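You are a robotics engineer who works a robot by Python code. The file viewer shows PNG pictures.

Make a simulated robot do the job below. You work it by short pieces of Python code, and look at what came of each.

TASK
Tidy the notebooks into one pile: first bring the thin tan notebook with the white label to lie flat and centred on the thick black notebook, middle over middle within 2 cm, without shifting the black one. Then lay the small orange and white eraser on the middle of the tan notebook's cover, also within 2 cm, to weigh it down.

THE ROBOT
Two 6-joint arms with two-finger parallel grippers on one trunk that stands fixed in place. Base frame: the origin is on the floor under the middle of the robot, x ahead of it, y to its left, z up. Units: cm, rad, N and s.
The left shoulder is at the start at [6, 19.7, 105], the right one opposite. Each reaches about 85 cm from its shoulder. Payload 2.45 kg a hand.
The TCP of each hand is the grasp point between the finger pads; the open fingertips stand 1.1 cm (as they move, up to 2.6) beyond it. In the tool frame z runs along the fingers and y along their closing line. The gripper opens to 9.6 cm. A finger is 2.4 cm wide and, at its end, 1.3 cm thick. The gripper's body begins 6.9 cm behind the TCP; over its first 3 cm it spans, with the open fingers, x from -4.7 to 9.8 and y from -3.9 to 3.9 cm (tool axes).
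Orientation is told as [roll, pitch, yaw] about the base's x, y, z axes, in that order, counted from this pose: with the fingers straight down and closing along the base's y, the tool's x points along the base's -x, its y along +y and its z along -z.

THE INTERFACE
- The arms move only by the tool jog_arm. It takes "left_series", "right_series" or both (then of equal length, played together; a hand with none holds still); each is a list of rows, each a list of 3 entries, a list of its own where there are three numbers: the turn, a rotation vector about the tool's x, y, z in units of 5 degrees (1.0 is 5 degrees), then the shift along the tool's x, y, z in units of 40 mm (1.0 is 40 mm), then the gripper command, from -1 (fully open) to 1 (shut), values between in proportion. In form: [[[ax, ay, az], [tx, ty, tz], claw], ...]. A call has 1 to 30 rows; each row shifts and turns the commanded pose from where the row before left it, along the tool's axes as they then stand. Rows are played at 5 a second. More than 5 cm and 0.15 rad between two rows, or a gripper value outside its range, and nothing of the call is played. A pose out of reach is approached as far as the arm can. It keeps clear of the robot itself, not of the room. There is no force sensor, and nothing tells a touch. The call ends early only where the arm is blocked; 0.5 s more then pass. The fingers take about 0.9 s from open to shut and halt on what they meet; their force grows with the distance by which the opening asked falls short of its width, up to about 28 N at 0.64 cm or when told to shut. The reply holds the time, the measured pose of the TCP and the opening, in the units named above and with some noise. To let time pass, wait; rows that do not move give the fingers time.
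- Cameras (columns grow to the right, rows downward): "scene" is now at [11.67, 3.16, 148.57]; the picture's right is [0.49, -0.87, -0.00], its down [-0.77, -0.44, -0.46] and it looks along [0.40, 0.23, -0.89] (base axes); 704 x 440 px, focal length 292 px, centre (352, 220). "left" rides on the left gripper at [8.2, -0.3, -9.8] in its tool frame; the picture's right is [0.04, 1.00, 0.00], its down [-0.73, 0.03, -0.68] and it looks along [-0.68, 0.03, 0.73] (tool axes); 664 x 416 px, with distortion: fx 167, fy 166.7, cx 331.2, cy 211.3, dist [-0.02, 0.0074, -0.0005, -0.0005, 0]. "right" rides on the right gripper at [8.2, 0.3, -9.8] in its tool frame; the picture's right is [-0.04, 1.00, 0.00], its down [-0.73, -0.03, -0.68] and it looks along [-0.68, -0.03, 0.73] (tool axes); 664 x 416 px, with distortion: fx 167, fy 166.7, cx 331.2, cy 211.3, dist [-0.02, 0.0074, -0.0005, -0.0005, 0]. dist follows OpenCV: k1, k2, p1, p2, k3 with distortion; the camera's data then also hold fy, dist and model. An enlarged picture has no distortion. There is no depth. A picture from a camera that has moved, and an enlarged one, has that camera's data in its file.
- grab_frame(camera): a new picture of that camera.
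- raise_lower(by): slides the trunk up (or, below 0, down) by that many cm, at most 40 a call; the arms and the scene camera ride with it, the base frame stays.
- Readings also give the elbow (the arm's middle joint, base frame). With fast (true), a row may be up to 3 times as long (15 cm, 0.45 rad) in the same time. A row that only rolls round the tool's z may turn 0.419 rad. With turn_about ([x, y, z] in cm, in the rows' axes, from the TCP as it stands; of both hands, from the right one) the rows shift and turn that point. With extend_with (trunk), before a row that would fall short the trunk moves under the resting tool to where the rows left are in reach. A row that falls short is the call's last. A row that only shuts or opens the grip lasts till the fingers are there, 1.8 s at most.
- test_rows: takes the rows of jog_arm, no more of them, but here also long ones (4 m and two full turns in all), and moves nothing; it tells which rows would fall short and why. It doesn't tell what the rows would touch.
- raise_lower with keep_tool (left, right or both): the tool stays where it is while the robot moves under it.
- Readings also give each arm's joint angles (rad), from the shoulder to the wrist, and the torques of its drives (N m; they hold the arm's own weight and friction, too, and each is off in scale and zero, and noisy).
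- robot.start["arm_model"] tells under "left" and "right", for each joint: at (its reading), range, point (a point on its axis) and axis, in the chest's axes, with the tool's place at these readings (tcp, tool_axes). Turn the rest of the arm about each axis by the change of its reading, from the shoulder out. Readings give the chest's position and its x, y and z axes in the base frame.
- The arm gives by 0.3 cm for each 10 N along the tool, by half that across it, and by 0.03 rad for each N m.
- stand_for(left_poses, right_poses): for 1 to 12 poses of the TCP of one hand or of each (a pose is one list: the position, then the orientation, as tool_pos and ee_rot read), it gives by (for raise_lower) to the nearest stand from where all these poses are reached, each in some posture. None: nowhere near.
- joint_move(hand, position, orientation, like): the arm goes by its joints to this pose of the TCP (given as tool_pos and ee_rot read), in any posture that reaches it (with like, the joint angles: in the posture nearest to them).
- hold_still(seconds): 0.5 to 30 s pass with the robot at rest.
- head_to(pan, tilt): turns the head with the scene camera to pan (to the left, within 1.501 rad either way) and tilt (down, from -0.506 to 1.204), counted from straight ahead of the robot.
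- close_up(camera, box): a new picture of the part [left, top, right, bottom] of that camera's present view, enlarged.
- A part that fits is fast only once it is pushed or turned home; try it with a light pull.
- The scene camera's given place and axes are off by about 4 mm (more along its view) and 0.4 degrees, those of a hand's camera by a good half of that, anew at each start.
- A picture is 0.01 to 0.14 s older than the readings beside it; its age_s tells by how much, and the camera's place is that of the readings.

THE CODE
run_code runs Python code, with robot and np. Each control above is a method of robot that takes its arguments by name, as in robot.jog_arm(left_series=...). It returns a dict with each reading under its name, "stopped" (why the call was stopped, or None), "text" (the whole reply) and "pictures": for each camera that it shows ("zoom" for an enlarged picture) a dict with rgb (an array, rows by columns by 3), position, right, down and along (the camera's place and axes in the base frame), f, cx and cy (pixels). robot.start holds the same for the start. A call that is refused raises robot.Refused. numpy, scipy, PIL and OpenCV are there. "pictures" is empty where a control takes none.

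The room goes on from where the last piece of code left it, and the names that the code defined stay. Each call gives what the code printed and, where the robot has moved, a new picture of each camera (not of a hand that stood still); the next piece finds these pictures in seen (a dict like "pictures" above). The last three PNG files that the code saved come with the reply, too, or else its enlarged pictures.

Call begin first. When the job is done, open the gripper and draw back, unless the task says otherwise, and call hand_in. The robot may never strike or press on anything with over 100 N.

Request:
begin()

```text
The code runs in /workdir/runs/start0.
t: 0.0
left_tool_pos: [44.58, 39.18, 104.65]
left_ee_rot: [0.001, 0.0, 0.0]
left_finger_gap: 9.6
left_joint angles: [0.272, 0.244, 0.0, 1.602, -0.36, 1.22, -0.161]
left_joint torques: [-4.92, -11.43, 1.58, -7.64, -0.08, 0.19, 0.26]
left_elbow: [17.35, 33.46, 133.57]
right_tool_pos: [51.07, 2.93, 96.25]
right_ee_rot: [0.001, 0.0, -0.001]
right_finger_gap: 9.59
right_joint angles: [-0.522, 0.841, 0.0, 1.388, -0.337, 1.117, 0.702]
right_joint torques: [-4.56, -17.22, -0.02, -4.92, 0.09, 0.16, 0.01]
right_elbow: [29.81, -13.66, 128.09]
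trunk travel left (down, up): [-52.5, 6.5]
chest position: [0.06, -0.07, 104.93]
chest axes: [[1.0, 0.0, -0.0006], [0.0, 1.0, 0.0], [0.0006, 0.0, 1.0]]
head pan, tilt: [0.517, 1.096]
at 0 s; pictures: scene, right, left
```

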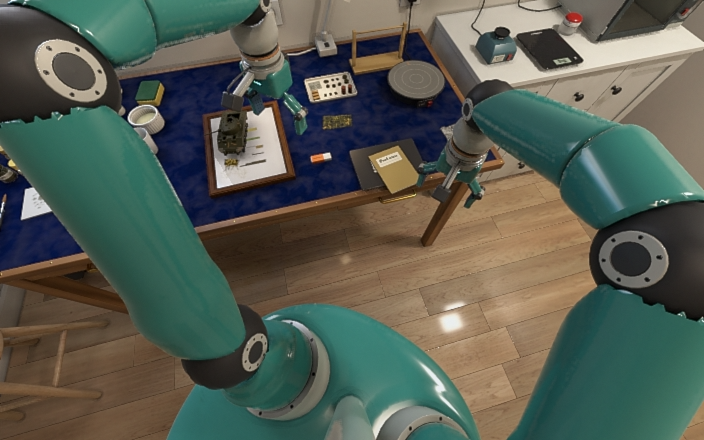

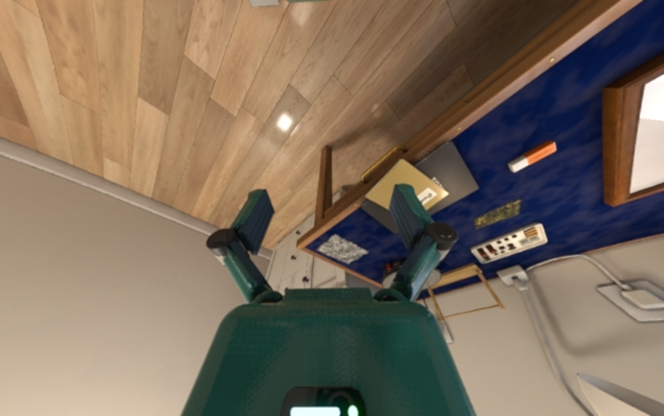

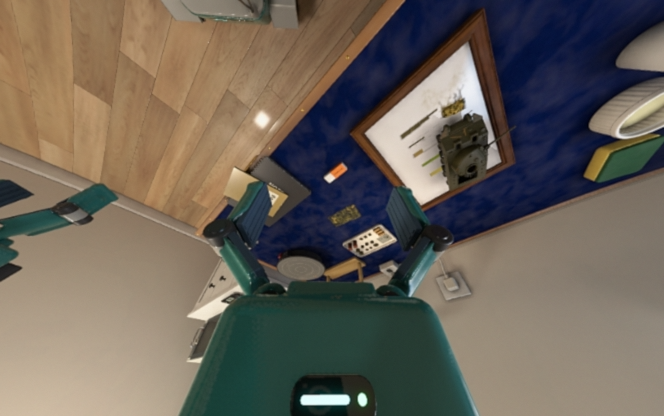

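```python
from PIL import Image
print(robot.start.keys())
print(robot.start['arm_model'])
for k,v in robot.start['pictures'].items():
    print(k,{a:b for a,b in v.items() if a!='rgb'})
z=robot.close_up(camera='scene',box=[300,115,460,215])
print(z['text'])
Z1=z['pictures']['zoom']
print({a:b for a,b in Z1.items() if a!='rgb'},Z1['rgb'].shape)
z=robot.close_up(camera='right',box=[340,120,500,240]);Z2=z['pictures']['zoom']
z=robot.close_up(camera='left',box=[200,130,360,240]);Z3=z['pictures']['zoom']
```

```text
dict_keys(['stopped', 'text', 't', 'left_tool_pos', 'left_ee_rot', 'left_finger_gap', 'left_joint angles', 'left_joint torques', 'left_elbow', 'right_tool_pos', 'right_ee_rot', 'right_finger_gap', 'right_joint angles', 'right_joint torques', 'right_elbow', 'trunk travel left (down, up)', 'chest position', 'chest axes', 'head pan, tilt', 'pictures', 'arm_model'])
{'left': {'at': [0.27297, 0.24382, 0.0, 1.60239, -0.35919, 1.21911, -0.16109], 'range': [[-2.25147, 2.25147], [-1.46608, 2.05949], [0.0, 0.0], [0.03491, 2.56563], [-2.86234, 2.86234], [-2.00713, 2.00713], [-3.00197, 3.00197]], 'point': [[5.94, 14.29, -14.7], [5.93, 19.72, 0.15], [8.26, 23.67, 9.09], [17.01, 33.48, 28.81], [26.4, 36.27, 28.79], [44.38, 39.18, 22.13], [44.38, 39.18, 15.13]], 'axis': [[-0.0006, 0.3429, 0.9394], [-0.2693, 0.9046, -0.3303], [0.0, 0.0, 0.0], [-0.2693, 0.9046, -0.3303], [-0.9269, -0.1504, 0.3438], [-0.1602, 0.9871, -0.0002], [-0.0007, 0.0001, 1.0]], 'slides': [False, False, False, False, False, False, False], 'tcp': [44.39, 39.18, -0.03], 'tool_axes': [[-1.0, 0.0001, -0.0007], [0.0001, 1.0, -0.0001], [0.0007, -0.0001, -1.0]]}, 'right': {'at': [-0.5215, 0.84073, 0.0, 1.38771, -0.3372, 1.11614, 0.70162], 'range': [[-2.25147, 2.25147], [-1.46608, 2.05949], [0.0, 0.0], [0.03491, 2.56563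], [-2.86234, 2.86234], [-2.00713, 2.00713], [-3.00197, 3.00197]], 'point': [[5.94, -14.3, -14.7], [5.93, -19.72, 0.15], [12.42, -18.52, 7.73], [29.6, -13.69, 23.32], [37.75, -8.34, 22.33], [51.06, 2.9, 13.82], [51.06, 2.91, 6.82]], 'axis': [[0.0006, 0.3429, -0.9394], [-0.4984, 0.8145, 0.297], [0.0, 0.0, 0.0], [-0.4984, 0.8145, 0.297], [0.6864, 0.58, -0.4387], [-0.6455, 0.7638, -0.0003], [0.0006, 0.0001, -1.0]], 'slides': [False, False, False, False, False, False, False], 'tcp': [51.07, 2.91, -8.34], 'tool_axes': [[-1.0, 0.0, -0.0006], [0.0, 1.0, 0.0001], [0.0006, 0.0001, -1.0]]}}
scene {'position': array([ 11.67,   3.16, 148.57]), 'right': array([ 4.936e-01, -8.697e-01, -3.000e-04]), 'down': array([-0.7735, -0.4389, -0.4572]), 'along': array([ 0.3975,  0.2259, -0.8893]), 'f': 292.3, 'cx': 352.0, 'cy': 220.0, 'age_s': 0.038}
right {'position': array([ 42.93,   3.37, 106.06]), 'right': array([ 0.0399,  0.9992, -0.0011]), 'down': array([ 0.7351, -0.0286,  0.6774]), 'along': array([ 0.6767, -0.0278, -0.7357]), 'f': 167.0, 'cx': 331.2, 'cy': 211.3, 'fy': 166.7, 'dist': array([-0.02  ,  0.0074, -0.0005, -0.0005,  0.    ]), 'model': 'radial', 'age_s': 0.045}
left {'position': array([ 36.41,  38.89, 114.46]), 'right': array([-4.000e-02,  9.992e-01,  3.000e-04]), 'down': array([0.7349, 0.0293, 0.6775]), 'along': array([ 0.6769,  0.0273, -0.7355]), 'f': 167.0, 'cx': 331.2, 'cy': 211.3, 'fy': 166.7, 'dist': array([-0.02  ,  0.0074, -0.0005, -0.0005,  0.    ]), 'model': 'radial', 'age_s': 0.039}
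4.40 times; it has an f, cx and cy of its own
{'position': array([ 11.67,   3.16, 148.57]), 'right': array([ 4.936e-01, -8.697e-01, -3.000e-04]), 'down': array([-0.7735, -0.4389, -0.4572]), 'along': array([ 0.3975,  0.2259, -0.8893]), 'f': 1286.1, 'cx': 228.8, 'cy': 462.0, 'age_s': 0.038} (440, 704, 3)
at 0 s; pictures: 002_zoom.png, 003_zoom.png, 004_zoom.png
```

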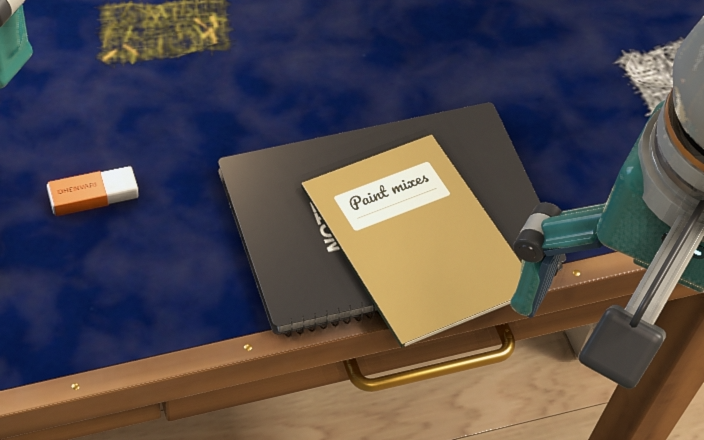

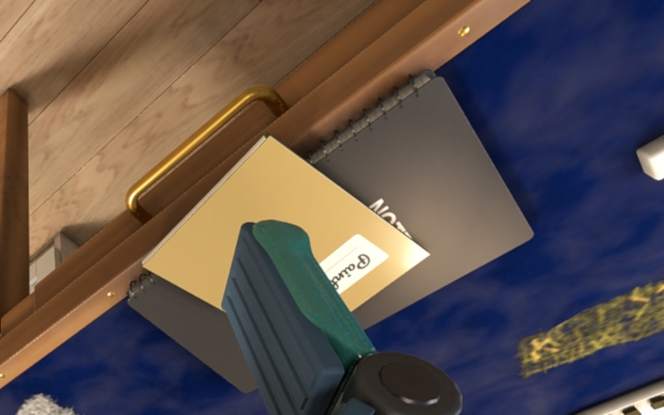

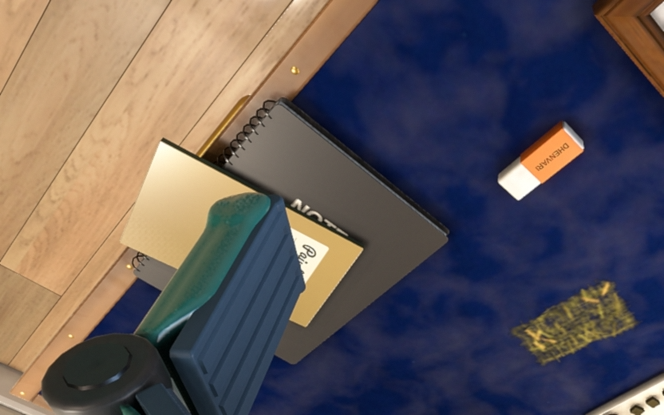

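```python
import cv2
from scipy.spatial.transform import Rotation as Rot
np.set_printoptions(precision=2,suppress=True)
def ray(P,u,v):
    if 'dist' in P and P['dist'] is not None and np.any(P['dist']):
        K=np.array([[P['f'],0,P['cx']],[0,P.get('fy',P['f']),P['cy']],[0,0,1]])
        x,y=cv2.undistortPoints(np.array([[[u,v]]],float),K,np.array(P['dist']))[0,0]
    else:
        x=(u-P['cx'])/P['f'];y=(v-P['cy'])/P.get('fy',P['f'])
    d=P['along']+x*P['right']+y*P['down']
    return np.array(P['position'],float),d/np.linalg.norm(d)
def tri(obs):
    A=np.zeros((3,3));b=np.zeros(3);rs=[ray(*o) for o in obs]
    for o,d in rs:
        M=np.eye(3)-np.outer(d,d);A+=M;b+=M@o
    p=np.linalg.solve(A,b)
    return p,np.array([np.linalg.norm(np.cross(p-o,d)) for o,d in rs])
def onz(P,u,v,z):
    o,d=ray(P,u,v);return o+d*(z-o[2])/d[2]
def proj(P,p):
    q=np.array(p)-P['position'];x=q@P['right']/(q@P['along']);y=q@P['down']/(q@P['along'])
    if 'dist' in P and P['dist'] is not None:
        k1,k2,p1,p2,k3=P['dist'];r2=x*x+y*y;s=1+k1*r2+k2*r2*r2
        x,y=x*s+2*p1*x*y+p2*(r2+2*x*x),y*s+p1*(r2+2*y*y)+2*p2*x*y
    return np.array([P['cx']+P['f']*x,P['cy']+P.get('fy',P['f'])*y])
print('tan far-left',tri([(Z1,302,182),(Z2,430,254),(Z3,363,248)]))
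print('tan near-left',tri([(Z1,403,344),(Z2,267,136),(Z3,163,139)]))
print('tan near-right',tri([(Z2,142,264),(Z3,121,242)]))
print('tan far-right',tri([(Z1,432,135),(Z3,306,326)]))
print('blk far-left',tri([(Z1,219,159),(Z2,535,236),(Z3,448,237)]))
print('blk near-left',tri([(Z1,274,327),(Z2,440,75),(Z3,279,99)]))
print('blk far-right',tri([(Z1,491,102),(Z2,245,393),(Z3,293,364)]))
print('screw',tri([(Z1,248,347),(Z2,464,31),(Z3,295,70)]))
print('screw2',tri([(Z1,577,273),(Z2,110,294),(Z3,70,336)]))
print('eraser',tri([(Z1,92,187),(Z3,540,160)]))
```

```text
tan far-left (array([65.35, 27.85, 77.1 ]), array([0.11, 0.07, 0.05]))
tan near-left (array([57.09, 15.81, 76.75]), array([0.08, 0.1 , 0.04]))
tan near-right (array([65.49,  9.92, 77.02]), array([0.03, 0.03]))
tan far-right (array([74.23, 21.78, 76.62]), array([0., 0.]))
blk far-left (array([64.56, 34.19, 76.59]), array([0.17, 0.07, 0.13]))
blk near-left (array([54.25, 23.94, 76.4 ]), array([0.07, 0.14, 0.11]))
blk far-right (array([79.33, 19.53, 76.47]), array([0.14, 0.11, 0.05]))
screw (array([52.64, 24.98, 75.31]), array([0.05, 0.03, 0.03]))
screw2 (array([66.16,  7.84, 81.67]), array([1.6 , 1.75, 3.34]))
eraser (array([58.05, 40.78, 76.31]), array([0.18, 0.18]))
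at 0 s; pictures: none, as the robot has not moved
```

```python
R0=np.diag([-1.,1,-1])
def RM(rpy): return Rot.from_euler('xyz',rpy).as_matrix()@R0
last=robot.start
claw={'left':-1.,'right':-1.}
def pose(h): return np.array(last[h+'_tool_pos'],float),RM(last[h+'_ee_rot'])
def rows_to(p,R,p1,R1,c,step=2.0,astep=0.1):
    rv=Rot.from_matrix(R.T@R1).as_rotvec()
    n=int(max(1,np.ceil(np.linalg.norm(p1-p)/step),np.ceil(np.linalg.norm(rv)/astep)))
    rows=[];Rc=R.copy()
    for i in range(n):
        t=Rc.T@((p1-p)/n)
        rows.append([(rv/n/np.radians(5)).tolist(),(t/4).tolist(),float(c)])
        Rc=Rc@Rot.from_rotvec(rv/n).as_matrix()
    return rows
def show(h):
    print(h,'t',last['t'],'pos',last[h+'_tool_pos'],'rot',last[h+'_ee_rot'],'gap',last[h+'_finger_gap'],'stopped',last['stopped'])
def go(h,p1,rpy=None,c=None,step=2.0,astep=0.1,test=False):
    global last
    p,R=pose(h);R1=R if rpy is None else RM(rpy)
    if c is None:c=claw[h]
    rows=rows_to(p,R,np.array(p1,float),R1,c,step,astep)
    if test:
        print(robot.test_rows(**{h+'_series':rows[:30]})['text']);return
    claw[h]=c
    for i in range(0,len(rows),30):
        last=robot.jog_arm(**{h+'_series':rows[i:i+30]})
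        if last['stopped']:break
    show(h);return last
def grip(h,c,n=1):
    global last
    claw[h]=c
    last=robot.jog_arm(**{h+'_series':[[[0,0,0],[0,0,0],float(c)]]*n});show(h);return last
go('right',[55,5,88],[0,0,np.radians(52)],test=True)
go('right',[55,5,88],[0,0,np.radians(52)])
print(last['text'])
```

```text
every row is in reach
right t 2.7 pos [55.13, 5.03, 88.0] rot [-0.001, -0.001, 0.91] gap 9.59 stopped None
t: 2.7
left_tool_pos: [44.55, 39.2, 104.62]
left_ee_rot: [0.001, 0.002, 0.0]
left_finger_gap: 9.6
left_joint angles: [0.274, 0.244, 0.0, 1.602, -0.36, 1.218, -0.162]
left_joint torques: [-4.75, -11.29, 1.59, -7.67, -0.1, 0.16, 0.26]
left_elbow: [17.19, 33.18, 133.49]
right_tool_pos: [55.13, 5.03, 88.0]
right_ee_rot: [-0.001, -0.001, 0.91]
right_finger_gap: 9.59
right_joint angles: [-0.471, 1.08, 0.0, 1.206, -0.363, 1.049, -0.227]
right_joint torques: [-5.25, -19.22, -0.19, -4.43, 0.19, 0.23, 0.01]
right_elbow: [33.81, -10.58, 121.43]
right joints allow a turn about the tool's z of: [3.142, -2.793]
trunk travel left (down, up): [-52.5, 6.5]
chest position: [0.04, -0.07, 104.93]
chest axes: [[1.0, 0.0, -0.0005], [0.0, 1.0, 0.0], [0.0005, 0.0, 1.0]]
head pan, tilt: [0.517, 1.096]
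at 3 s; pictures: scene, right
```

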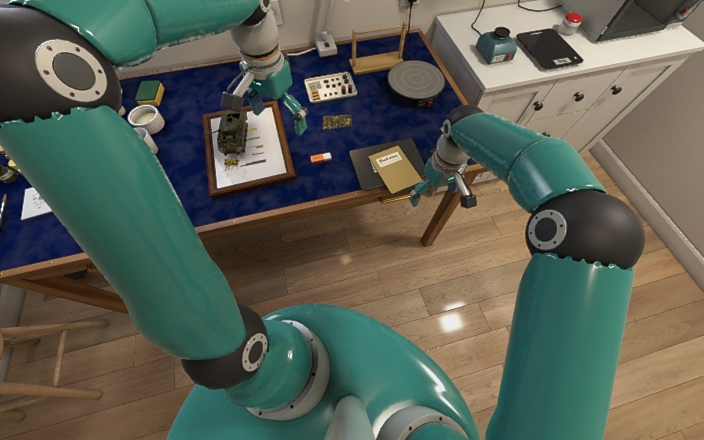

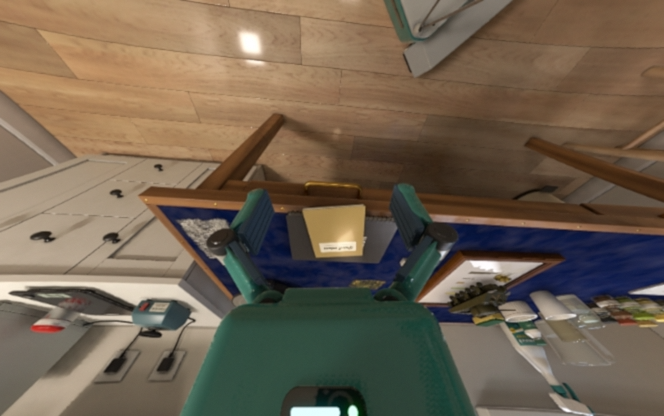

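```python
def zoom(cam,box):
    return robot.close_up(camera=cam,box=list(box))['pictures']['zoom']
A1=zoom('right',[275,185,405,275])
S0=zoom('scene',[335,125,453,205])
```

```text
at 3 s; pictures: 008_zoom.png, 009_zoom.png
```

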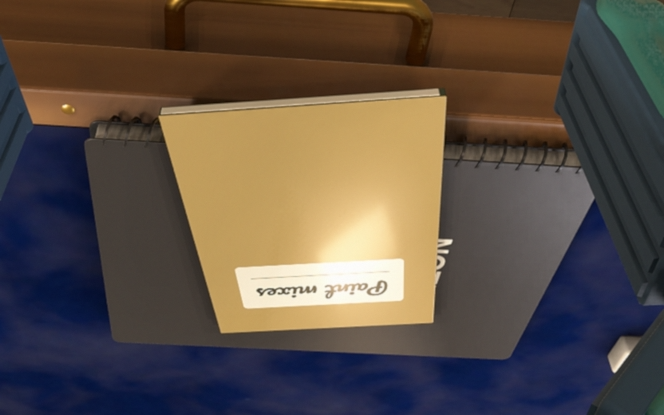

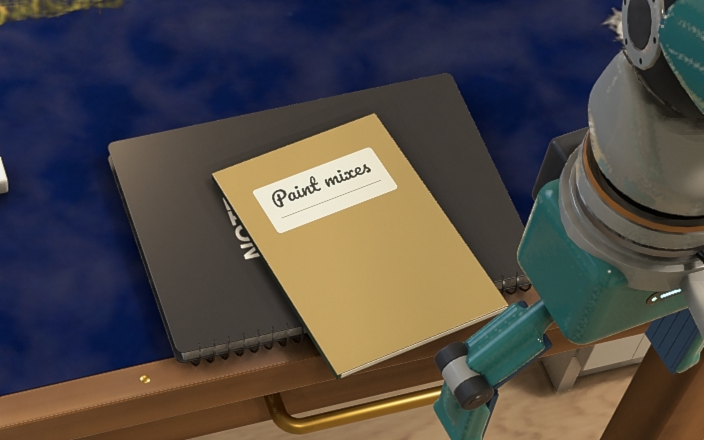

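```python
T={}
T['FL']=tri([(S0,212,173),(Z2,430,254),(Z3,363,248),(A1,433,323)])
T['NL']=tri([(S0,337,374),(Z2,267,136),(Z3,163,139),(A1,446,96)])
T['NR']=tri([(Z2,142,264),(Z3,121,242),(A1,160,115),(S0,508,305)])
T['FR']=tri([(S0,376,113),(Z3,306,326),(A1,220,333)])
B={}
B['FL']=tri([(S0,107,143),(Z2,536,237),(Z3,449,237),(A1,510,360)])
B['FR']=tri([(S0,451,72),(Z2,245,394),(Z3,293,365),(A1,112,342)])
B['NL']=tri([(S0,176,353),(Z2,441,75),(Z3,279,99)])
for k,v in T.items():print('T',k,v)
for k,v in B.items():print('B',k,v)
for z in (76.2,76.5,76.8):print(z,onz(A1,84,138,z),onz(A1,112,342,z),onz(A1,510,360,z))
print('tan bottom edge',onz(A1,441,89,76.4),onz(A1,163,107,76.4))
print('screw',tri([(S0,145,379),(Z2,464,31),(Z3,295,70)]),tri([(A1,69,108),(Z2,110,294),(Z3,70,336)]))
grip('right',1)
A2=zoom('right',[275,140,405,250])
S2=zoom('scene',[380,140,498,220])
```

```text
T FL (array([65.36, 27.86, 77.13]), array([0.09, 0.08, 0.07, 0.13]))
T NL (array([57.05, 15.88, 76.92]), array([0.12, 0.08, 0.09, 0.18]))
T NR (array([65.52,  9.87, 77.02]), array([0.07, 0.04, 0.18, 0.19]))
T FR (array([74.  , 21.82, 77.01]), array([0.16, 0.15, 0.18]))
B FL (array([64.62, 34.28, 76.59]), array([0.11, 0.06, 0.17, 0.1 ]))
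B FR (array([79.43, 19.49, 76.55]), array([0.21, 0.15, 0.1 , 0.15]))
B NL (array([54.22, 23.98, 76.46]), array([0.05, 0.14, 0.1 ]))
76.2 [69.56  9.34 76.2 ] [80.17 19.92 76.2 ] [65.01 35.02 76.2 ]
76.5 [69.29  9.19 76.5 ] [79.75 19.63 76.5 ] [64.8  34.51 76.5 ]
76.8 [69.02  9.04 76.8 ] [79.33 19.34 76.8 ] [64.59 34.01 76.8 ]
tan bottom edge [57.33 16.11 76.4 ] [65.83 10.11 76.4 ]
screw (array([52.64, 24.98, 75.3 ]), array([0.07, 0.04, 0.04])) (array([67.12,  7.24, 80.6 ]), array([1.8 , 1.78, 3.42]))
right t 4.5 pos [55.09, 5.0, 88.09] rot [0.001, 0.004, 0.911] gap 0.0 stopped None
at 5 s; pictures: scene, right, 011_zoom.png, 012_zoom.png
```

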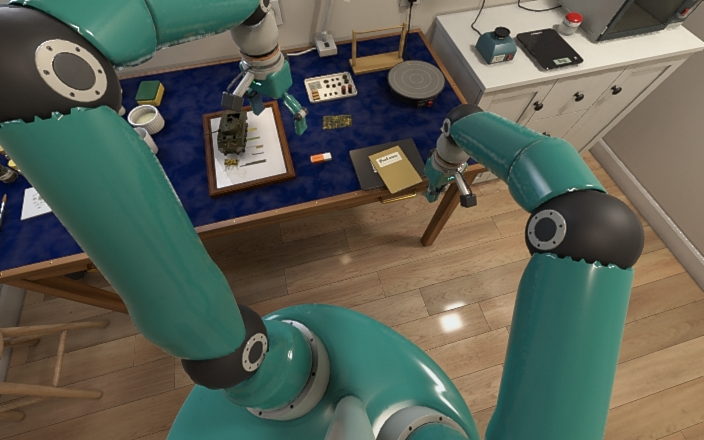

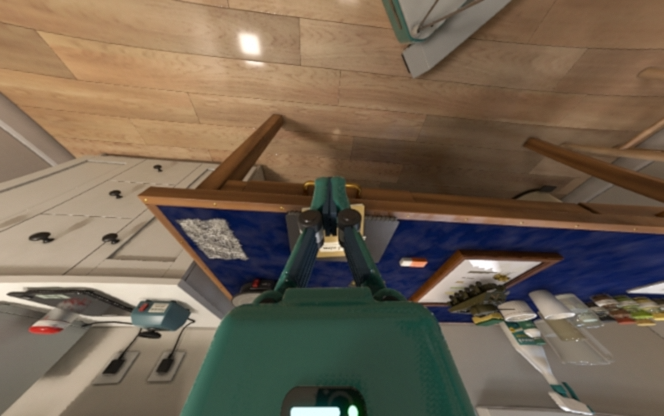

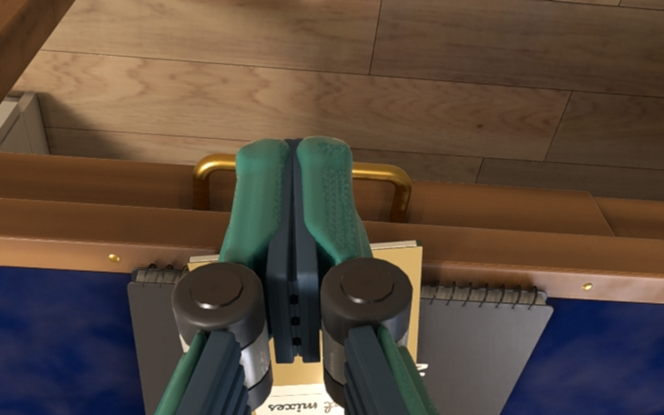

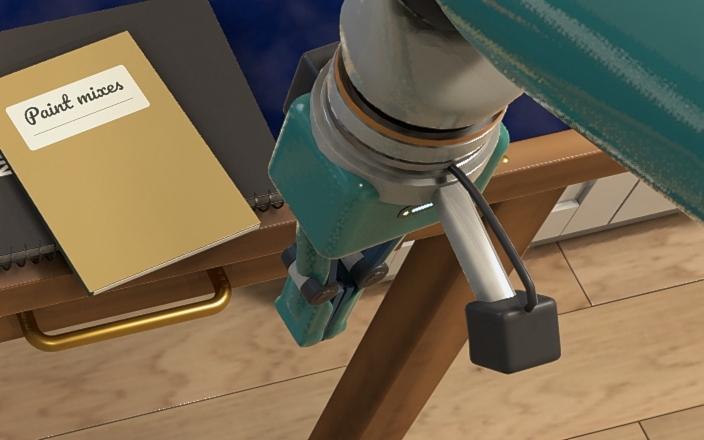

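```python
def tool_pt(P,u,v,h,x=None,y=None):
    p,R=pose(h);o,d=ray(P,u,v);o=R.T@(o-p);d=R.T@d
    if x is not None:return o+d*(x-o[0])/d[0]
    return o+d*(y-o[1])/d[1]
for x in (1.2,1.0,0.8):print(x,tool_pt(A2,295,139,'right',x=x),tool_pt(A2,240,150,'right',x=x),tool_pt(A2,350,148,'right',x=x))
p,R=pose('right')
q,e=tri([(A2,295,139),(S2,322,338)]);print(R.T@(q-p),e)
q,e=tri([(A2,340,140),(S2,303,346)]);print(R.T@(q-p),e)
# view of the fingers from the left hand camera
L1=zoom('left',[20,160,160,260])
Bc=np.array([66.83,21.72]);av=np.array([64.62-54.22,34.28-23.98]);bv=np.array([64.62-79.43,34.28-19.49])
print(np.degrees(np.arctan2(av[1],av[0])),np.degrees(np.arctan2(bv[1],bv[0]))-90,np.linalg.norm(av),np.linalg.norm(bv))
th=np.radians(44.9);a=np.array([np.cos(th),np.sin(th)]);b=np.array([-a[1],a[0]])
def ab(p): return np.array([(np.array(p)[:2]-Bc)@a,(np.array(p)[:2]-Bc)@b]+list(p[2:]))
def W(A,Bb,z): return np.array([*(Bc+A*a+Bb*b),z])
for k,v in T.items():print('T',k,ab(v[0]))
for k,v in B.items():print('B',k,ab(v[0]))
print(ab(pose('right')[0]))
```

```text
1.2 [1.2  0.03 1.56] [ 1.2 -1.1  1.2] [1.2  1.16 1.13]
1.0 [1.   0.02 1.89] [ 1.   -1.15  1.53] [1.   1.19 1.45]
0.8 [0.8  0.01 2.22] [ 0.8  -1.19  1.85] [0.8  1.21 1.77]
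[1.24 0.09 1.91] [0.22 0.22]
[1.21 1.06 1.92] [0.27 0.27]
44.72321094782223 45.038713358644515 14.637281168304453 20.930365500869787
T FL [ 3.29  5.39 77.13]
T NL [-11.05   2.77  76.92]
T NR [-9.3  -7.47 77.02]
T FR [ 5.15 -4.99 77.01]
B FL [ 7.3  10.46 76.59]
B FR [  7.35 -10.47  76.55]
B NL [-7.34 10.5  76.46]
[-20.12  -3.56  88.09]
at 5 s; pictures: 014_zoom.png
```

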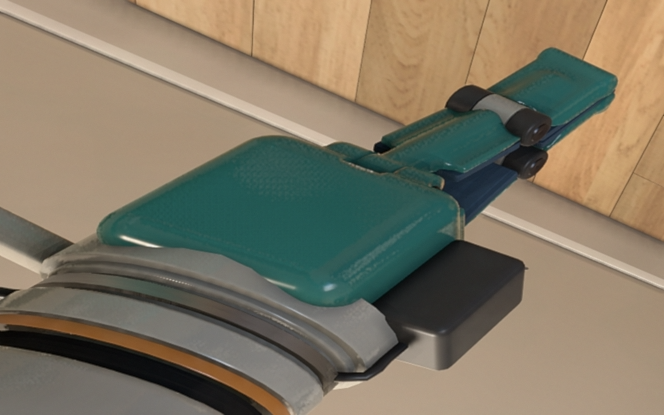

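```python
p,R=pose('right')
for nm,uv in (('a',(548,48)),('b',(617,76)),('c',(615,92))):
    print(nm,[tool_pt(L1,*uv,'right',y=y) for y in (0,0.6,1.2)])
q,e=tri([(A2,335,138),(S2,305,347),(L1,550,48)]);print(R.T@(q-p),e)
go('right',W(-10.2,-11.5,83),[0,0,th])
A3=zoom('right',[275,140,405,250])
S3=zoom('scene',[350,135,468,215])
L3=zoom('left',[190,150,300,230])
```

```text
a [array([1.82, 0.  , 2.68]), array([1.53, 0.6 , 2.19]), array([1.24, 1.2 , 1.7 ])]
b [array([-0.75,  0.  ,  2.88]), array([-0.99,  0.6 ,  2.39]), array([-1.24,  1.2 ,  1.9 ])]
c [array([-1.24,  0.  ,  1.95]), array([-1.48,  0.6 ,  1.47]), array([-1.71,  1.2 ,  1.  ])]
[1.29 0.98 1.93] [0.29 0.28 0.01]
right t 6.2 pos [63.07, 5.75, 84.97] rot [0.001, -0.001, 0.827] gap 0.0 stopped None
at 6 s; pictures: scene, right, 016_zoom.png, 017_zoom.png, 018_zoom.png
```

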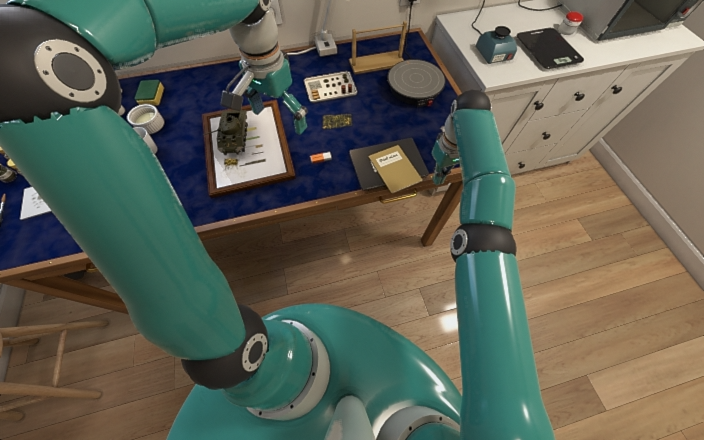

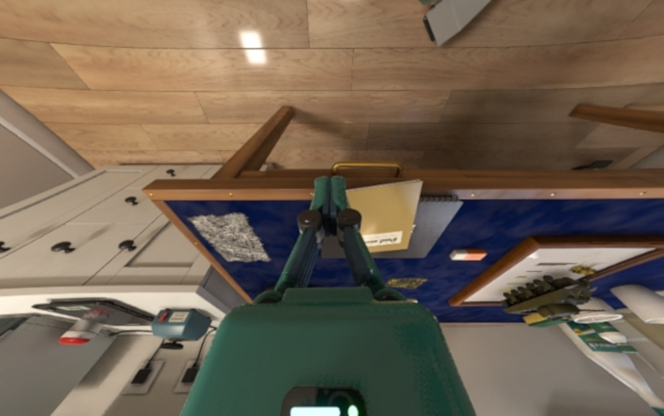

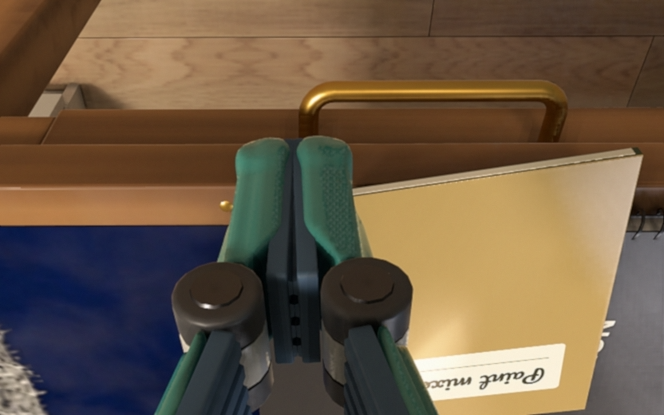

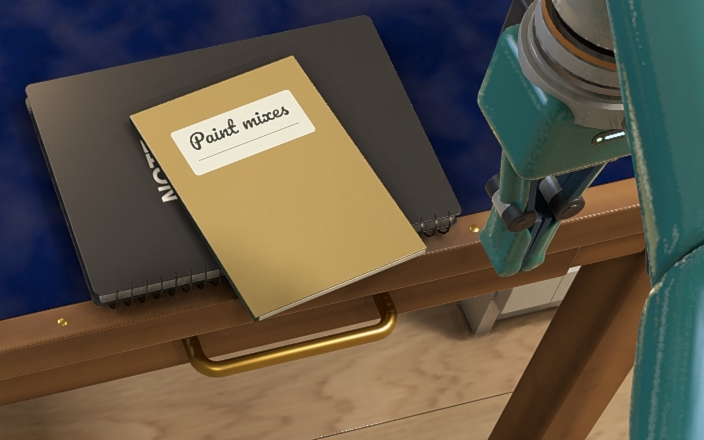

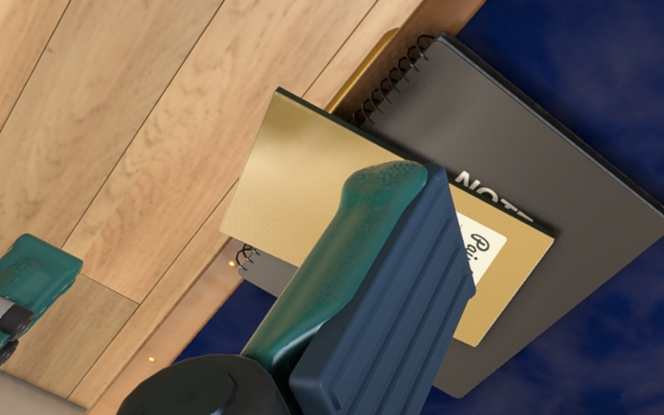

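```python
print(last['text'])
go('right',W(-10.2,-11.5,83),[0,0,th],test=True)
o=[0,0,th]
print(robot.stand_for(right_poses=[[*W(-10.2,-11.5,83),*o],[*W(-10.2,-11.5,78),*o],[*W(-8,0,78),*o]])['text'])
```

```text
t: 6.2
left_tool_pos: [44.57, 39.22, 104.54]
left_ee_rot: [0.001, 0.002, 0.0]
left_finger_gap: 9.6
left_joint angles: [0.272, 0.243, 0.0, 1.599, -0.358, 1.225, -0.162]
left_joint torques: [-4.91, -11.73, 1.72, -8.04, -0.06, 0.28, 0.24]
left_elbow: [17.26, 33.53, 133.24]
right_tool_pos: [63.07, 5.75, 84.97]
right_ee_rot: [0.001, -0.001, 0.827]
right_finger_gap: 0.0
right_joint angles: [-0.41, 1.571, 0.0, 0.218, -0.319, 1.499, -0.37]
right_joint torques: [-6.92, -23.82, 0.15, -4.55, 0.04, 0.17, 0.06]
right_elbow: [36.62, -6.16, 105.93]
right hand out of reach, approached as far as the arm can: row 5 (row 5: the arm is stretched; short by 1.3 cm and 0.017 rad)
right joints allow a turn about the tool's z of: [3.316, -2.618]
trunk travel left (down, up): [-52.5, 6.5]
chest position: [0.11, 0.02, 104.55]
chest axes: [[1.0, 0.0, -0.001], [0.0, 1.0, 0.0], [0.001, 0.0, 1.0]]
head pan, tilt: [0.517, 1.096]
right hand would fall short: row 1, 2, 3 (row 1: the arm is stretched; short by 1.6 cm and 0.017 rad; no clear posture reaches the last pose from here; it does with the tool turned by [0.367, -0.367, 0.0] rad about the base axes; with extend_with the robot looks for a place from which the rows are in reach)
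by: None
at 6 s; pictures: scene
```

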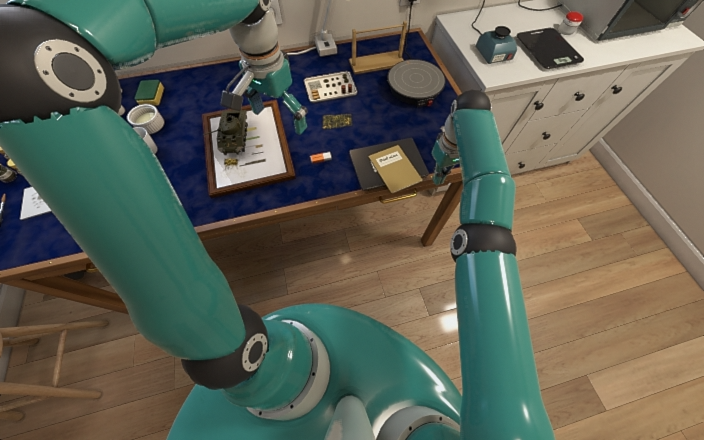

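```python
go('right',[48,-16,88],[0,0,np.radians(60)],c=-1,step=3)
oL=[0,np.radians(-10),th-np.pi/2]
print(RM(oL))
print(robot.stand_for(left_poses=[[*W(-9.6,-10,84),*oL],[*W(-9.6,-10,78.3),*oL],[*W(-9.6,-6,78.3),*oL],[*W(-9,0,78.3),0,0,th],[*W(0,0,80),0,0,th]])['text'])
def test_path(h,pts):
    p,R=pose(h);rows=[]
    for p1,rpy in pts:
        R1=RM(rpy);rows+=rows_to(p,R,np.array(p1,float),R1,claw[h],step=100,astep=10);p,R=np.array(p1,float),R1
    print(robot.test_rows(**{h+'_series':rows})['text'])
test_path('left',[(W(-10,-10,90),oL),(W(-9.6,-10,78.3),oL),(W(-9.6,-6,78.3),oL)])
```

```text
right t 8.9 pos [47.61, -16.34, 87.77] rot [-0.001, -0.004, 1.048] gap 9.6 stopped None
[[-0.7   0.71  0.12]
 [ 0.7   0.71 -0.12]
 [-0.17  0.   -0.98]]
by: None
every row is in reach
at 9 s; pictures: scene, right
```

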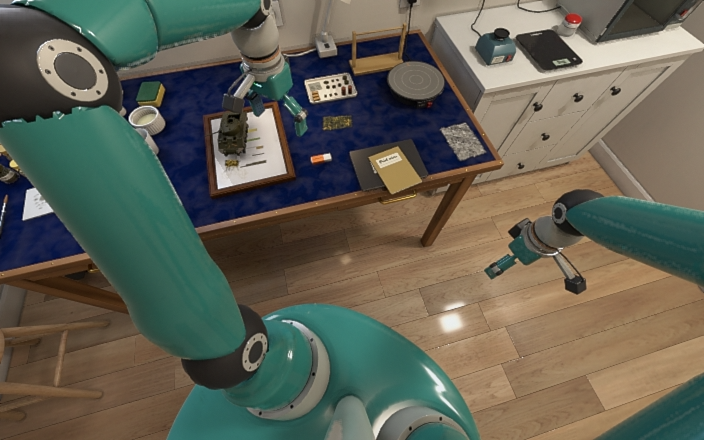

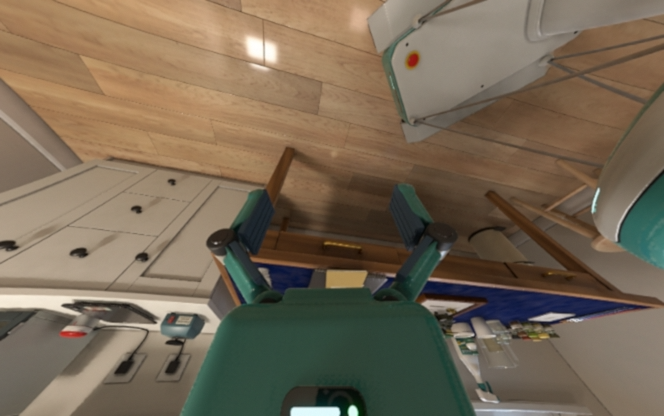

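```python
go('right',[52,-10,82],[0,np.radians(-30),np.radians(62)],step=3)
go('left',[54,22,97],[0,np.radians(-5),np.radians(-22)],c=1,step=3)
go('left',W(-10,-10.5,86),oL,step=3)
print(W(-10,-10.5,86),oL)
print(last['text'])
```

```text
right t 10.6 pos [52.37, -9.8, 81.83] rot [-0.003, -0.518, 1.089] gap 9.6 stopped None
left t 13.2 pos [53.98, 22.04, 97.02] rot [-0.003, -0.089, -0.382] gap 0.01 stopped None
left t 15.3 pos [67.01, 7.1, 85.86] rot [0.003, -0.17, -0.789] gap 0.01 stopped None
[67.16  7.22 86.  ] [0, np.float64(-0.17453292519943295), np.float64(-0.7871434926494426)]
t: 15.3
left_tool_pos: [67.01, 7.1, 85.86]
left_ee_rot: [0.003, -0.17, -0.789]
left_finger_gap: 0.01
left_joint angles: [-0.173, 1.185, 0.0, 0.878, -0.29, 1.014, -0.492]
left_joint torques: [-8.24, -18.53, 1.63, -7.84, 0.03, -0.08, 0.21]
left_elbow: [37.9, 17.91, 116.16]
right_tool_pos: [52.38, -9.79, 81.87]
right_ee_rot: [0.0, -0.52, 1.089]
right_finger_gap: 9.6
right_joint angles: [0.028, 0.794, 0.0, 1.934, 0.595, 0.218, -1.73]
right_joint torques: [-4.77, -16.25, -0.27, -2.41, 0.24, 0.3, 0.05]
right_elbow: [32.13, -27.61, 124.84]
left joints allow a turn about the tool's z of: [2.443, -3.491]
trunk travel left (down, up): [-52.5, 6.5]
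chest position: [0.17, -0.07, 105.34]
chest axes: [[1.0, 0.0, -0.0008], [0.0, 1.0, -0.0001], [0.0008, 0.0001, 1.0]]
head pan, tilt: [0.517, 1.096]
at 15 s; pictures: scene, right, left
```

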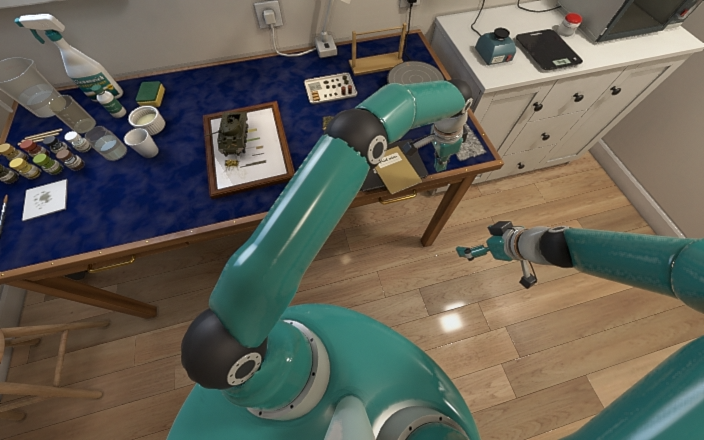

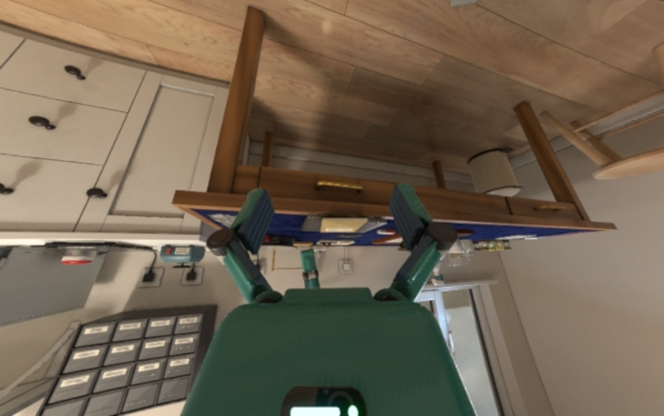

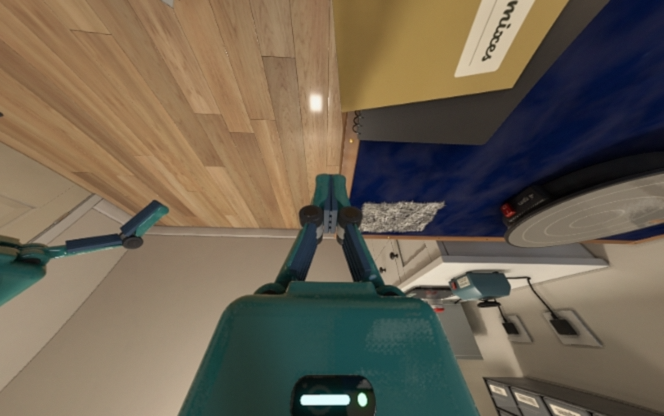

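```python
go('left',W(-9.8,-10.2,80),oL,step=1.5)
print(ab(pose('left')[0]))
A4=zoom('right',[290,195,400,265])
L4=zoom('left',[270,110,430,230])
def up(P,name):
    Image.fromarray(P['rgb'][::-1,::-1]).save(name)
S4=zoom('scene',[360,135,478,215])
```

```text
left t 16.6 pos [67.18, 7.53, 80.06] rot [0.003, -0.176, -0.789] gap 0.01 stopped None
[ -9.77 -10.3   80.06]
at 17 s; pictures: scene, left, 032_zoom.png, 033_zoom.png, 034_zoom.png
```

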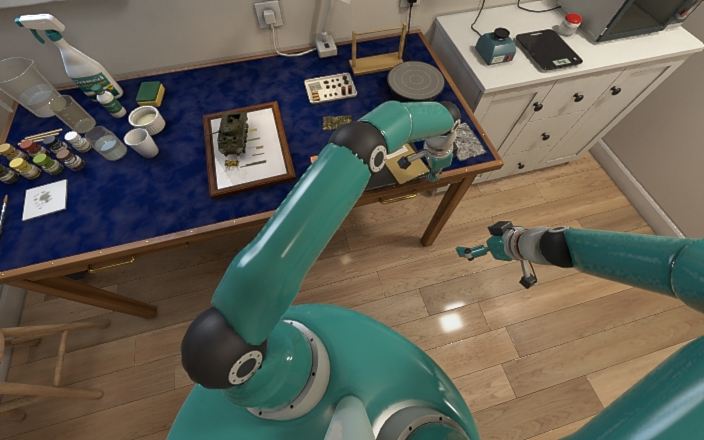

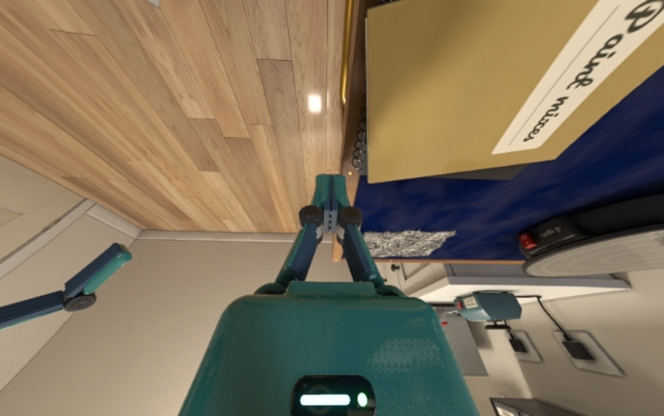

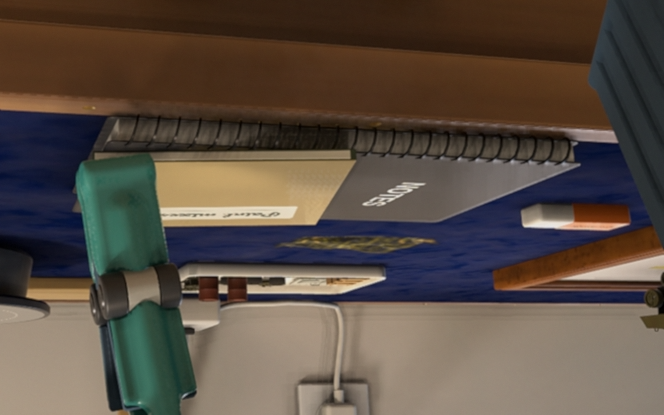

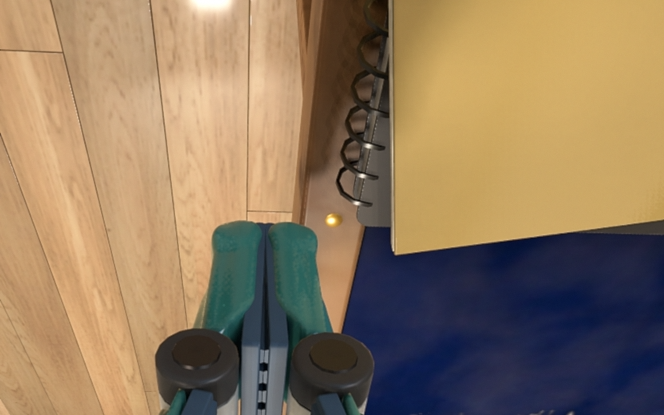

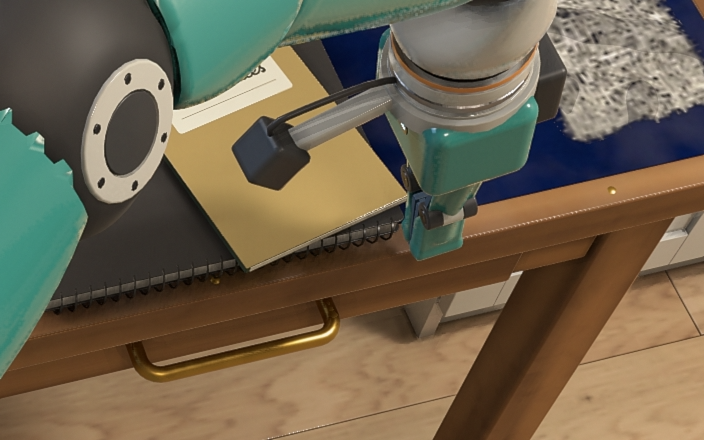

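```python
Lf=seen['left']
print('NR',[ab(x) for x in (tri([(L4,395,254),(S4,405,197),(A4,94,158)])[0],)],tri([(L4,395,254),(S4,405,197),(A4,94,158)])[1])
q,e=tri([(S4,248,267),(A4,355,159),(Lf,367,10)]);print('NL',ab(q),e)
print('FR',ab(onz(Lf,555,159,77.0)),ab(onz(S4,291,46,77.0)))
print('FL',ab(onz(A4,317,225,77.0)))
print('black NR',ab(onz(L4,357,226,76.5)),'black FR',ab(onz(Lf,512,179,76.5)))
print('black NL',ab(onz(A4,578,164,76.5)),'black FL',ab(onz(A4,441,222,76.5)))
print('old black corners in S4',[proj(S4,v[0]) for v in B.values()])
print(last['text'])
L5=zoom('left',[330,0,664,210])
```

```text
NR [array([ -6.25, -10.96,  76.91])] [0.09 0.18 0.11]
NL [-8.5  -0.88 77.05] [0.09 0.08 0.07]
FR [ 7.99 -7.7  77.  ] [ 5.34 -8.48 77.  ]
FL [ 6.47  2.66 77.  ]
black NR [ -7.24 -10.42  76.5 ] black FR [  7.25 -10.24  76.5 ]
black NL [-7.25 10.08 76.5 ] black FL [ 7.04 10.42 76.5 ]
old black corners in S4 [array([-32.54,  92.65]), array([309.42,  19.11]), array([ 37.86, 300.96])]
t: 16.6
left_tool_pos: [67.18, 7.53, 80.06]
left_ee_rot: [0.003, -0.176, -0.789]
left_finger_gap: 0.01
left_joint angles: [-0.133, 1.276, 0.0, 0.873, -0.305, 0.918, -0.503]
left_joint torques: [-8.75, -19.24, 1.62, -7.27, -0.04, -0.17, 0.28]
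left_elbow: [38.71, 17.93, 112.81]
right_tool_pos: [52.37, -9.79, 81.87]
right_ee_rot: [0.0, -0.52, 1.089]
right_finger_gap: 9.6
right_joint angles: [0.028, 0.794, 0.0, 1.934, 0.595, 0.218, -1.73]
right_joint torques: [-5.14, -15.9, -0.35, -2.57, 0.26, 0.27, 0.05]
right_elbow: [32.13, -27.61, 124.84]
left joints allow a turn about the tool's z of: [2.443, -3.491]
trunk travel left (down, up): [-52.5, 6.5]
chest position: [0.17, -0.08, 105.34]
chest axes: [[1.0, 0.0, -0.0009], [0.0, 1.0, 0.0], [0.0009, 0.0, 1.0]]
head pan, tilt: [0.517, 1.096]
at 17 s; pictures: 036_zoom.png
```

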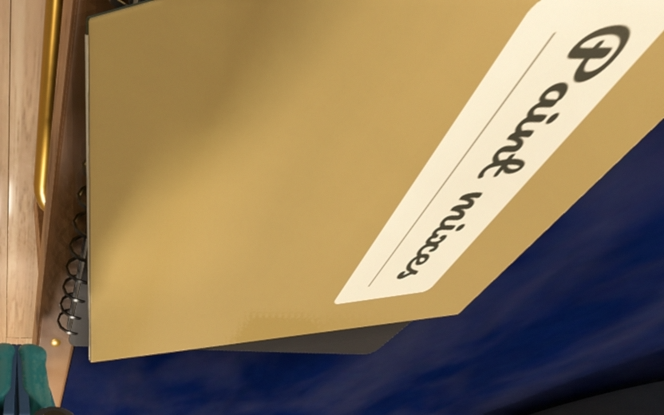

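```python
def rows_to(p,R,p1,R1,c,step=2.0,astep=0.1):
    rv=Rot.from_matrix(R.T@R1).as_rotvec()
    n=int(max(1,np.ceil(np.linalg.norm(p1-p)/step),np.ceil(np.linalg.norm(rv)/astep)))
    rows=[];Rc=R.copy()
    for i in range(n):
        t=Rc.T@((p1-p)/n)
        rows.append([(rv/n/np.radians(5)).tolist(),(t/4).tolist(),float(c)])
        Rc=Rc@Rot.from_rotvec(rv/n).as_matrix()
    return rows
def oP(ang,lean=25): return [0,np.radians(-lean),th-np.pi/2+np.radians(ang)]
test_path('left',[(W(-9.8,-10.3,88),oL),(W(1.2,-12,88),oP(12.8)),(W(1.2,-11,79),oP(12.8)),(W(0,-5.5,79),oP(0))])
go('left',W(-9.8,-10.3,88),oL,step=2)
go('left',W(0,-12,90),oP(12.8),c=-0.25,step=2)
print(ab(pose('left')[0]));print(last['text'])
```

```text
every row is in reach
left t 17.8 pos [66.92, 7.74, 88.04] rot [-0.006, -0.173, -0.786] gap 0.01 stopped None
left t 19.5 pos [75.45, 13.1, 90.09] rot [0.006, -0.44, -0.566] gap 5.95 stopped None
[  0.02 -12.19  90.09]
t: 19.5
left_tool_pos: [75.45, 13.1, 90.09]
left_ee_rot: [0.006, -0.44, -0.566]
left_finger_gap: 5.95
left_joint angles: [-0.052, 1.244, 0.0, 0.564, -0.145, 0.969, -0.517]
left_joint torques: [-9.14, -19.87, 1.53, -8.08, 0.05, -0.53, 0.28]
left_elbow: [38.65, 20.56, 112.89]
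right_tool_pos: [52.35, -9.79, 81.88]
right_ee_rot: [0.0, -0.52, 1.089]
right_finger_gap: 9.6
right_joint angles: [0.028, 0.794, 0.0, 1.934, 0.595, 0.218, -1.73]
right_joint torques: [-5.16, -16.2, 0.15, -2.9, 0.23, 0.34, 0.03]
right_elbow: [32.13, -27.61, 124.84]
left joints allow a turn about the tool's z of: [2.443, -3.491]
trunk travel left (down, up): [-52.5, 6.5]
chest position: [0.14, -0.08, 105.34]
chest axes: [[1.0, 0.0, -0.0006], [0.0, 1.0, 0.0], [0.0006, 0.0, 1.0]]
head pan, tilt: [0.517, 1.096]
at 20 s; pictures: scene, left
```

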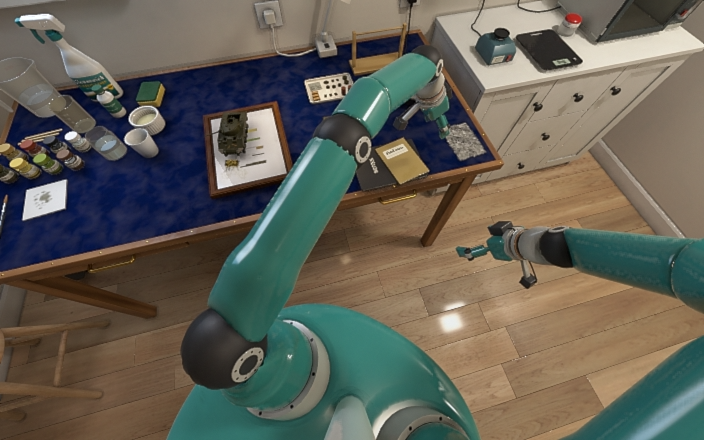

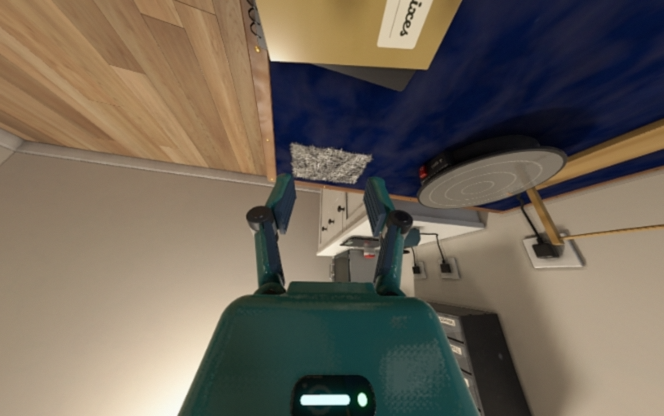

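```python
S5=zoom('scene',[345,125,463,205])
Lprev=seen['left']
go('left',W(1.2,-12,83),oP(12.8),step=1.5)
print(ab(pose('left')[0]))
A5=zoom('right',[275,200,385,270])
L6=zoom('left',[240,100,440,230])
```

```text
left t 21.0 pos [76.23, 13.93, 83.07] rot [-0.003, -0.435, -0.562] gap 5.95 stopped None
[  1.16 -12.15  83.07]
at 21 s; pictures: scene, left, 041_zoom.png, 043_zoom.png, 044_zoom.png
```

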